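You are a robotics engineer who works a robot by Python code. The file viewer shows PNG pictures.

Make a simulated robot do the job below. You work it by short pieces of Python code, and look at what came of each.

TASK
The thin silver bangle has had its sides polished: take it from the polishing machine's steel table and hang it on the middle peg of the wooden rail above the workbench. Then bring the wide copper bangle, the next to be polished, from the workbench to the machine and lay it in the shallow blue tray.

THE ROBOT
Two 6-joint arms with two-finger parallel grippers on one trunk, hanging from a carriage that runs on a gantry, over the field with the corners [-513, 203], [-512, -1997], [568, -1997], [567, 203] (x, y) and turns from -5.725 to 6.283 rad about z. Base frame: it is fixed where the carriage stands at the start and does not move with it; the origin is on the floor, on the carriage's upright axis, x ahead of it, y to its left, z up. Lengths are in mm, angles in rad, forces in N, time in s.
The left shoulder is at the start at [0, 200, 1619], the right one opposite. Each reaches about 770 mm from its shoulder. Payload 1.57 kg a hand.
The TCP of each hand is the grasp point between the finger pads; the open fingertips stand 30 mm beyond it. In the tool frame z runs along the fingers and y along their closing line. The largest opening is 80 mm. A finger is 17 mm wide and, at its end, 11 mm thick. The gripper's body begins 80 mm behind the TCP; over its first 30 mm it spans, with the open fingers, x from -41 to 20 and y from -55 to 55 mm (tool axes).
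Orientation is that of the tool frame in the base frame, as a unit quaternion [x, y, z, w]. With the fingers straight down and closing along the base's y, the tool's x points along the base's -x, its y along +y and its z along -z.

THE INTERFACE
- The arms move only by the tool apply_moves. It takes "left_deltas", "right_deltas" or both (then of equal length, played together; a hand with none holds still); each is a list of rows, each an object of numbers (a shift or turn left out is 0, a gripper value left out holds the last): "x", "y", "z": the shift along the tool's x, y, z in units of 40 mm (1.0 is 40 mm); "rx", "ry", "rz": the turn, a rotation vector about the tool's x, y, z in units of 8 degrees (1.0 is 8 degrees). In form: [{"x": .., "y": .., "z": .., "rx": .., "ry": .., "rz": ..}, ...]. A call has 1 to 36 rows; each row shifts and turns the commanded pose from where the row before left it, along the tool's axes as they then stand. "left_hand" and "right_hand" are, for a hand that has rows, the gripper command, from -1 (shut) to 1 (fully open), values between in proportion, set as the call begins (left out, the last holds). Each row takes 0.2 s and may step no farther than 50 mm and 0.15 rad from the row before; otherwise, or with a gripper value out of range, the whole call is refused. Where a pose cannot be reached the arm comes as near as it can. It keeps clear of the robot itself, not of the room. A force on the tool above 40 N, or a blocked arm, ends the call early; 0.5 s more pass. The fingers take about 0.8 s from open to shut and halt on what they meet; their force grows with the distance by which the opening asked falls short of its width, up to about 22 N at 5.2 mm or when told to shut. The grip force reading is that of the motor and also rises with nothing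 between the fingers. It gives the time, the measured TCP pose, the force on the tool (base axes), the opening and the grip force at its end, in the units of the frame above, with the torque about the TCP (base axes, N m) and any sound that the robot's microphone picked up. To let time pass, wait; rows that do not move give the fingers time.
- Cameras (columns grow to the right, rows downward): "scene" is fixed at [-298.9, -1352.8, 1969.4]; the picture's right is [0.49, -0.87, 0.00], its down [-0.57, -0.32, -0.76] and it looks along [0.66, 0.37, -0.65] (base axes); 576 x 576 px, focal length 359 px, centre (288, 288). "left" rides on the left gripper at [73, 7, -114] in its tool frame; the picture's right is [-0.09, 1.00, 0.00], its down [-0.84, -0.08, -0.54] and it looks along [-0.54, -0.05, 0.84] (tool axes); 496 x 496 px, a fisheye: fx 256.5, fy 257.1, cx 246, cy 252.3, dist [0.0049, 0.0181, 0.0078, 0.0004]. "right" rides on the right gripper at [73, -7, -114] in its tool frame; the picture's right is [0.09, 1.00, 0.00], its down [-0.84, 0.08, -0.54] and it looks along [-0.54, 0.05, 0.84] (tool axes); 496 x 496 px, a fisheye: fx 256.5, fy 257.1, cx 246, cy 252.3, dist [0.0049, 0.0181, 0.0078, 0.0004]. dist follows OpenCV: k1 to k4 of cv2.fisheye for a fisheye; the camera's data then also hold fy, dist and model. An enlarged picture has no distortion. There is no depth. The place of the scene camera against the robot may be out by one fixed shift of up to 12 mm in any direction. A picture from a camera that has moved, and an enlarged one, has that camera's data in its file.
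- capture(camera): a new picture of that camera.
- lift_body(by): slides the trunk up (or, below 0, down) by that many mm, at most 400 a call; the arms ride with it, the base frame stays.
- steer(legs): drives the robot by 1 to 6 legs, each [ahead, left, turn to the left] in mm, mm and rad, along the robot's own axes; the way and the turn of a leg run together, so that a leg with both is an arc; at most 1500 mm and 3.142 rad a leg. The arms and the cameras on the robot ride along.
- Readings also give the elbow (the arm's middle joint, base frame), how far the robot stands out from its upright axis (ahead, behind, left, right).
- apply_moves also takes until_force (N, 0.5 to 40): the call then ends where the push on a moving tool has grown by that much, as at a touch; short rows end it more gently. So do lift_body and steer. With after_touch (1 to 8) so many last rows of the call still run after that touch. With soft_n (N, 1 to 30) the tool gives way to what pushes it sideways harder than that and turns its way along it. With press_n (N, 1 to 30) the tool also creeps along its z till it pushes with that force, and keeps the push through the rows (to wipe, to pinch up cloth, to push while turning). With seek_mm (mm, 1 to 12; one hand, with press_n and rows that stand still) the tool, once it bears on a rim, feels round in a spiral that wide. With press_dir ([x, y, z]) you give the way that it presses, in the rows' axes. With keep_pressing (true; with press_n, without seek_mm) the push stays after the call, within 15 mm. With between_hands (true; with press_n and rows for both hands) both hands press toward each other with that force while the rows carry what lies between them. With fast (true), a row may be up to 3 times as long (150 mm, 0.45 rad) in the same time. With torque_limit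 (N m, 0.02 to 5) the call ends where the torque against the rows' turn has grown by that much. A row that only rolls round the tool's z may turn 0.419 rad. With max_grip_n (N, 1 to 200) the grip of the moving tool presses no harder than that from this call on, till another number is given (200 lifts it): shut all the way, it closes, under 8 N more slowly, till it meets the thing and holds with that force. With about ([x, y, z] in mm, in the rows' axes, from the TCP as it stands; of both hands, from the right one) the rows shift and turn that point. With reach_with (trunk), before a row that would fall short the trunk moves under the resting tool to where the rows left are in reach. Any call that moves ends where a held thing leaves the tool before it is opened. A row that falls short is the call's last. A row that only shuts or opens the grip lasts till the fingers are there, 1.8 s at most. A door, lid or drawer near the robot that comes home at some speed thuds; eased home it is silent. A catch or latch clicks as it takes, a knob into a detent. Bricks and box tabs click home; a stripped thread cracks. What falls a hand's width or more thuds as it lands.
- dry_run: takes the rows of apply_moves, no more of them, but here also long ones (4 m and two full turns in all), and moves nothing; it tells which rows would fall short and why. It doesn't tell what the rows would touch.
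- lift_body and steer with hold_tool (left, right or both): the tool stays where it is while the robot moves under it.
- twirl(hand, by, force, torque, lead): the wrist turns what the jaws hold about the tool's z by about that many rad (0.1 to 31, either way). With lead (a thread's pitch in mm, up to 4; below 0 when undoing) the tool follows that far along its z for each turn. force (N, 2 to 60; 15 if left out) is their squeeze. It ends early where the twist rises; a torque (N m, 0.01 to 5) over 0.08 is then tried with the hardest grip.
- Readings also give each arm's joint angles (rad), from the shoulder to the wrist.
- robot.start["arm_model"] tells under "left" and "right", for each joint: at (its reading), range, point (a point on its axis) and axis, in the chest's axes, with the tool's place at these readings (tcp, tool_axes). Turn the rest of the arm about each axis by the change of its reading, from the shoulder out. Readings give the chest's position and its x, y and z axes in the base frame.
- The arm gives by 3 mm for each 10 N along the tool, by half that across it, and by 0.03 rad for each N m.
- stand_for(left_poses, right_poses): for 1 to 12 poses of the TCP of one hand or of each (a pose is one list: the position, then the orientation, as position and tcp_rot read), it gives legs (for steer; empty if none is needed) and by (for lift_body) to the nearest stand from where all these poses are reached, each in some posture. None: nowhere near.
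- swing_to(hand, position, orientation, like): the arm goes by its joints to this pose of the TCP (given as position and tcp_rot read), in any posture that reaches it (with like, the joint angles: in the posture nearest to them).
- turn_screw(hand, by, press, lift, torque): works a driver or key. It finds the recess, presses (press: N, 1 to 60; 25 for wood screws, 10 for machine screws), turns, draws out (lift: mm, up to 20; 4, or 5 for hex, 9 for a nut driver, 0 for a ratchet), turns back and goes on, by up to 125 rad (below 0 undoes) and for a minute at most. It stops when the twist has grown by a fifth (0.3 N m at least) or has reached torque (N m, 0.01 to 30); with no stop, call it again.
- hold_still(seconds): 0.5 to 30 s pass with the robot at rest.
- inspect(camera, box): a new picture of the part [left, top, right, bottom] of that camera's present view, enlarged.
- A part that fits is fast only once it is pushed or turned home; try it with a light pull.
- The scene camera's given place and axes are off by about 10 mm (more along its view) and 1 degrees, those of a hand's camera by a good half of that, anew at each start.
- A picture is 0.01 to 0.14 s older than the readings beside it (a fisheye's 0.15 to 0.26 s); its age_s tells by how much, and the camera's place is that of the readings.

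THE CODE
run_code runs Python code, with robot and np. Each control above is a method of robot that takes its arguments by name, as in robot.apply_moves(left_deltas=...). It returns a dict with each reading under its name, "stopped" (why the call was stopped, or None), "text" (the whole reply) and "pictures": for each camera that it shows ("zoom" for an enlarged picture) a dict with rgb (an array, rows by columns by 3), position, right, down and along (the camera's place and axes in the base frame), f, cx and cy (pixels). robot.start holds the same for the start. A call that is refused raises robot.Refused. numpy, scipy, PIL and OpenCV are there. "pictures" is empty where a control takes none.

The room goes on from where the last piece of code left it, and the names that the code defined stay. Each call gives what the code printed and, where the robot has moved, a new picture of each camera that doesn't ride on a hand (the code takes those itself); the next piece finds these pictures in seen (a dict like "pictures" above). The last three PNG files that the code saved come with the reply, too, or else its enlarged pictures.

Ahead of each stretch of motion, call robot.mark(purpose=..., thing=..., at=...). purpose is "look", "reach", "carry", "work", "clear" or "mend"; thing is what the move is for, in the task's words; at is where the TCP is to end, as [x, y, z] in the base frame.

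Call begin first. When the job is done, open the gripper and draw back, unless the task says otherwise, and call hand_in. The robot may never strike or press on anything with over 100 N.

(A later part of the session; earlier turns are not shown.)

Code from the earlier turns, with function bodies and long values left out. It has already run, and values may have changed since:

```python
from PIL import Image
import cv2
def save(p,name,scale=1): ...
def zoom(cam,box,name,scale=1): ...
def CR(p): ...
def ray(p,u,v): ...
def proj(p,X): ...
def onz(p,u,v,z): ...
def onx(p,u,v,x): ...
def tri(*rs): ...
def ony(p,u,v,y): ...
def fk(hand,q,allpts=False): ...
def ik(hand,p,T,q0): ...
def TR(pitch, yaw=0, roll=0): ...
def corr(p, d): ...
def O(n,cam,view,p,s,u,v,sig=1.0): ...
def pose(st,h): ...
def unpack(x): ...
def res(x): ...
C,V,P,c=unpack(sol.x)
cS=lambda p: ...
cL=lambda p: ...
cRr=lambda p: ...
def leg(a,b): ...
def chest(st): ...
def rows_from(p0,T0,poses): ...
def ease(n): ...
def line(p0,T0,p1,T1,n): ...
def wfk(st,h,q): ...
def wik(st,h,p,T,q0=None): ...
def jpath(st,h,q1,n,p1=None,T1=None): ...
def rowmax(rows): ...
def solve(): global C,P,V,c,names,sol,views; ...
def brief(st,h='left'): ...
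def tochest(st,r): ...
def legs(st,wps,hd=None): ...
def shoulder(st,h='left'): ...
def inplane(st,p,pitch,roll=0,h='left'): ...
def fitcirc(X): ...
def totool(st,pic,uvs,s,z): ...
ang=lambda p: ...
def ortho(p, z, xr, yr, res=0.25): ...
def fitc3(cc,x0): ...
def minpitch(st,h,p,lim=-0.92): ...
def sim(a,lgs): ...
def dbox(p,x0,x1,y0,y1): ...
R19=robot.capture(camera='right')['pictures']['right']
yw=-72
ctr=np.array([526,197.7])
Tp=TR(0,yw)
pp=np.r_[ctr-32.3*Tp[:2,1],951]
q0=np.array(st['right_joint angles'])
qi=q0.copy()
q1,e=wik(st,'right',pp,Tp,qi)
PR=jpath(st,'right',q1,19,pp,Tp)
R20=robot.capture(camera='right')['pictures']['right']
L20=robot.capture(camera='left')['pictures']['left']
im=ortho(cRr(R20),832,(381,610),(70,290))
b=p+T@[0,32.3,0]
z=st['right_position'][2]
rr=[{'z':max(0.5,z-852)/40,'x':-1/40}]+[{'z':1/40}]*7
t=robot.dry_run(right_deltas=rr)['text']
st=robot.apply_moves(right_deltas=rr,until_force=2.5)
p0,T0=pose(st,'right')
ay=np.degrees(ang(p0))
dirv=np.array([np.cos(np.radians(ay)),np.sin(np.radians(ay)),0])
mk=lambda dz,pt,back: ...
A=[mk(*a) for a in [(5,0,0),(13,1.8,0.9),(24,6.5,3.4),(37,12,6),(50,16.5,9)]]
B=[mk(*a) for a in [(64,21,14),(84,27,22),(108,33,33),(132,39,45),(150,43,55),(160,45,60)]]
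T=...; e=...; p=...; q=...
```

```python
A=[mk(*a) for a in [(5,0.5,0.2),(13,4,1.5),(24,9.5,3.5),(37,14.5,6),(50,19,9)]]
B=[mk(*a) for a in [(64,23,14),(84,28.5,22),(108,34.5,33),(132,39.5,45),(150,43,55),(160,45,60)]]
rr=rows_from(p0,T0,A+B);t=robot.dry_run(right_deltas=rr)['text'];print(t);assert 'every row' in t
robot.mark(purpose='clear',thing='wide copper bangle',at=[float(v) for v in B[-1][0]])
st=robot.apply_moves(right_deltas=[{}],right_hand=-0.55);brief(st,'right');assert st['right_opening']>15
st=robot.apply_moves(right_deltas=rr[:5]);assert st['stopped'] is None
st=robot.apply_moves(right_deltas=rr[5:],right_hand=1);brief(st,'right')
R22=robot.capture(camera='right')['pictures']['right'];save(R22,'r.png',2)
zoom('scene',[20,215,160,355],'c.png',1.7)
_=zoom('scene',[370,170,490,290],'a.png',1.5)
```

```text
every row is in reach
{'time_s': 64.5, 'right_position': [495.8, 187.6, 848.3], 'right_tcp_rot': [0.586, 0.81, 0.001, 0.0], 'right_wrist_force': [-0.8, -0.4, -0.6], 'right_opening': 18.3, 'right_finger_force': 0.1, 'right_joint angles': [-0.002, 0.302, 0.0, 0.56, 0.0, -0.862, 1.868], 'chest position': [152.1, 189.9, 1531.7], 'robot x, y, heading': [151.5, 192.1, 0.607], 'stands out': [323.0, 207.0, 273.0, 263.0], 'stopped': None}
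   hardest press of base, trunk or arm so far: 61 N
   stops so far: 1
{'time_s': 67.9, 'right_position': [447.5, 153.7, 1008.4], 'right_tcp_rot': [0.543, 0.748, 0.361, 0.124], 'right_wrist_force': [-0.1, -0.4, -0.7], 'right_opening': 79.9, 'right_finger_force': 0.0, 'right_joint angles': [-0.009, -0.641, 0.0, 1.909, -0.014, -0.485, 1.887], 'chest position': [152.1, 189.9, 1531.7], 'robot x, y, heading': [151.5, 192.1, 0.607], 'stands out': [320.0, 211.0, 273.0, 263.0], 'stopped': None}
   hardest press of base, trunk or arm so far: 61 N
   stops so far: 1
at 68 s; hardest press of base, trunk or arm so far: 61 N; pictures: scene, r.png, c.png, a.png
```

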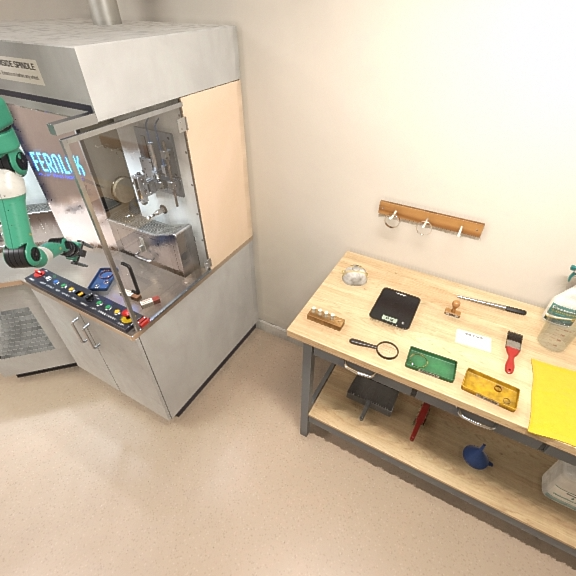

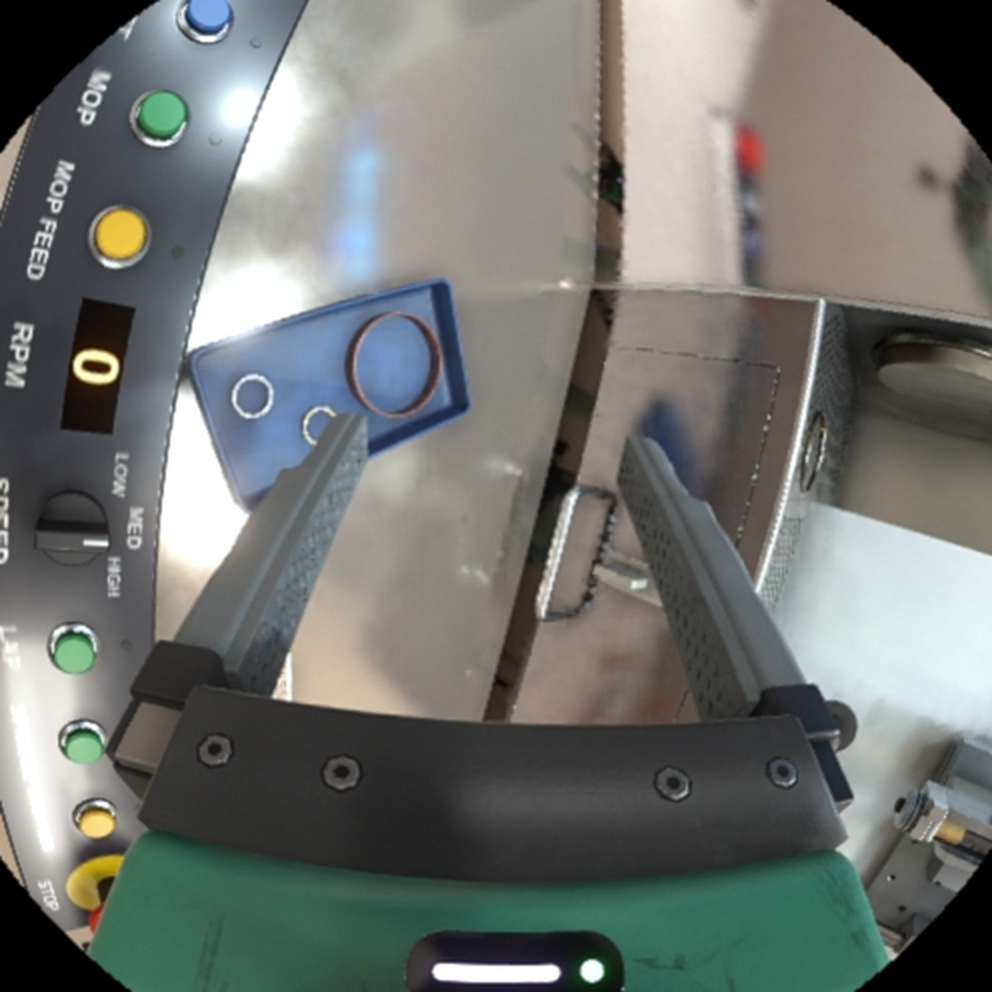

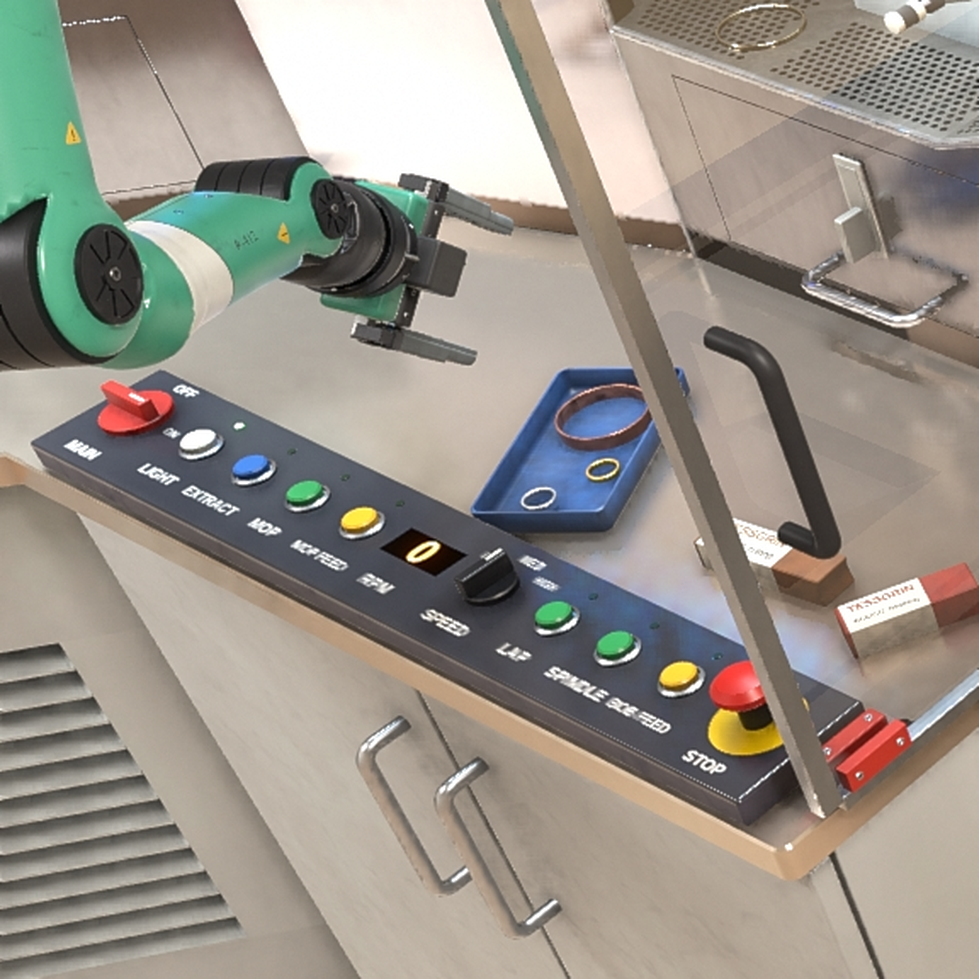

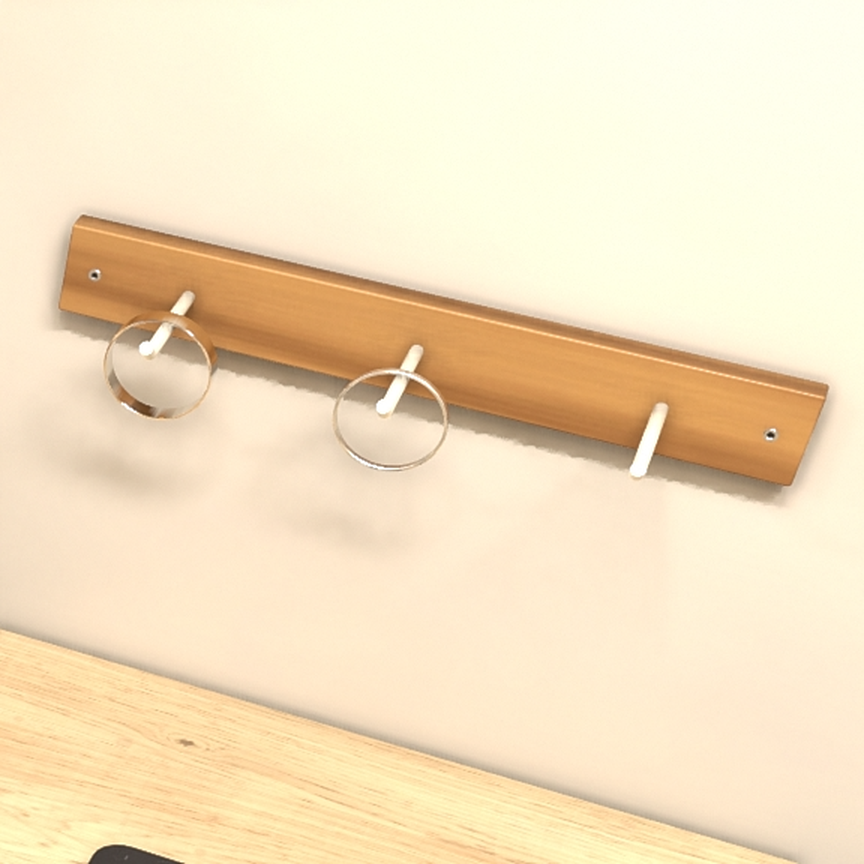

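Request:
hand_in()

```text
Handed in.
```

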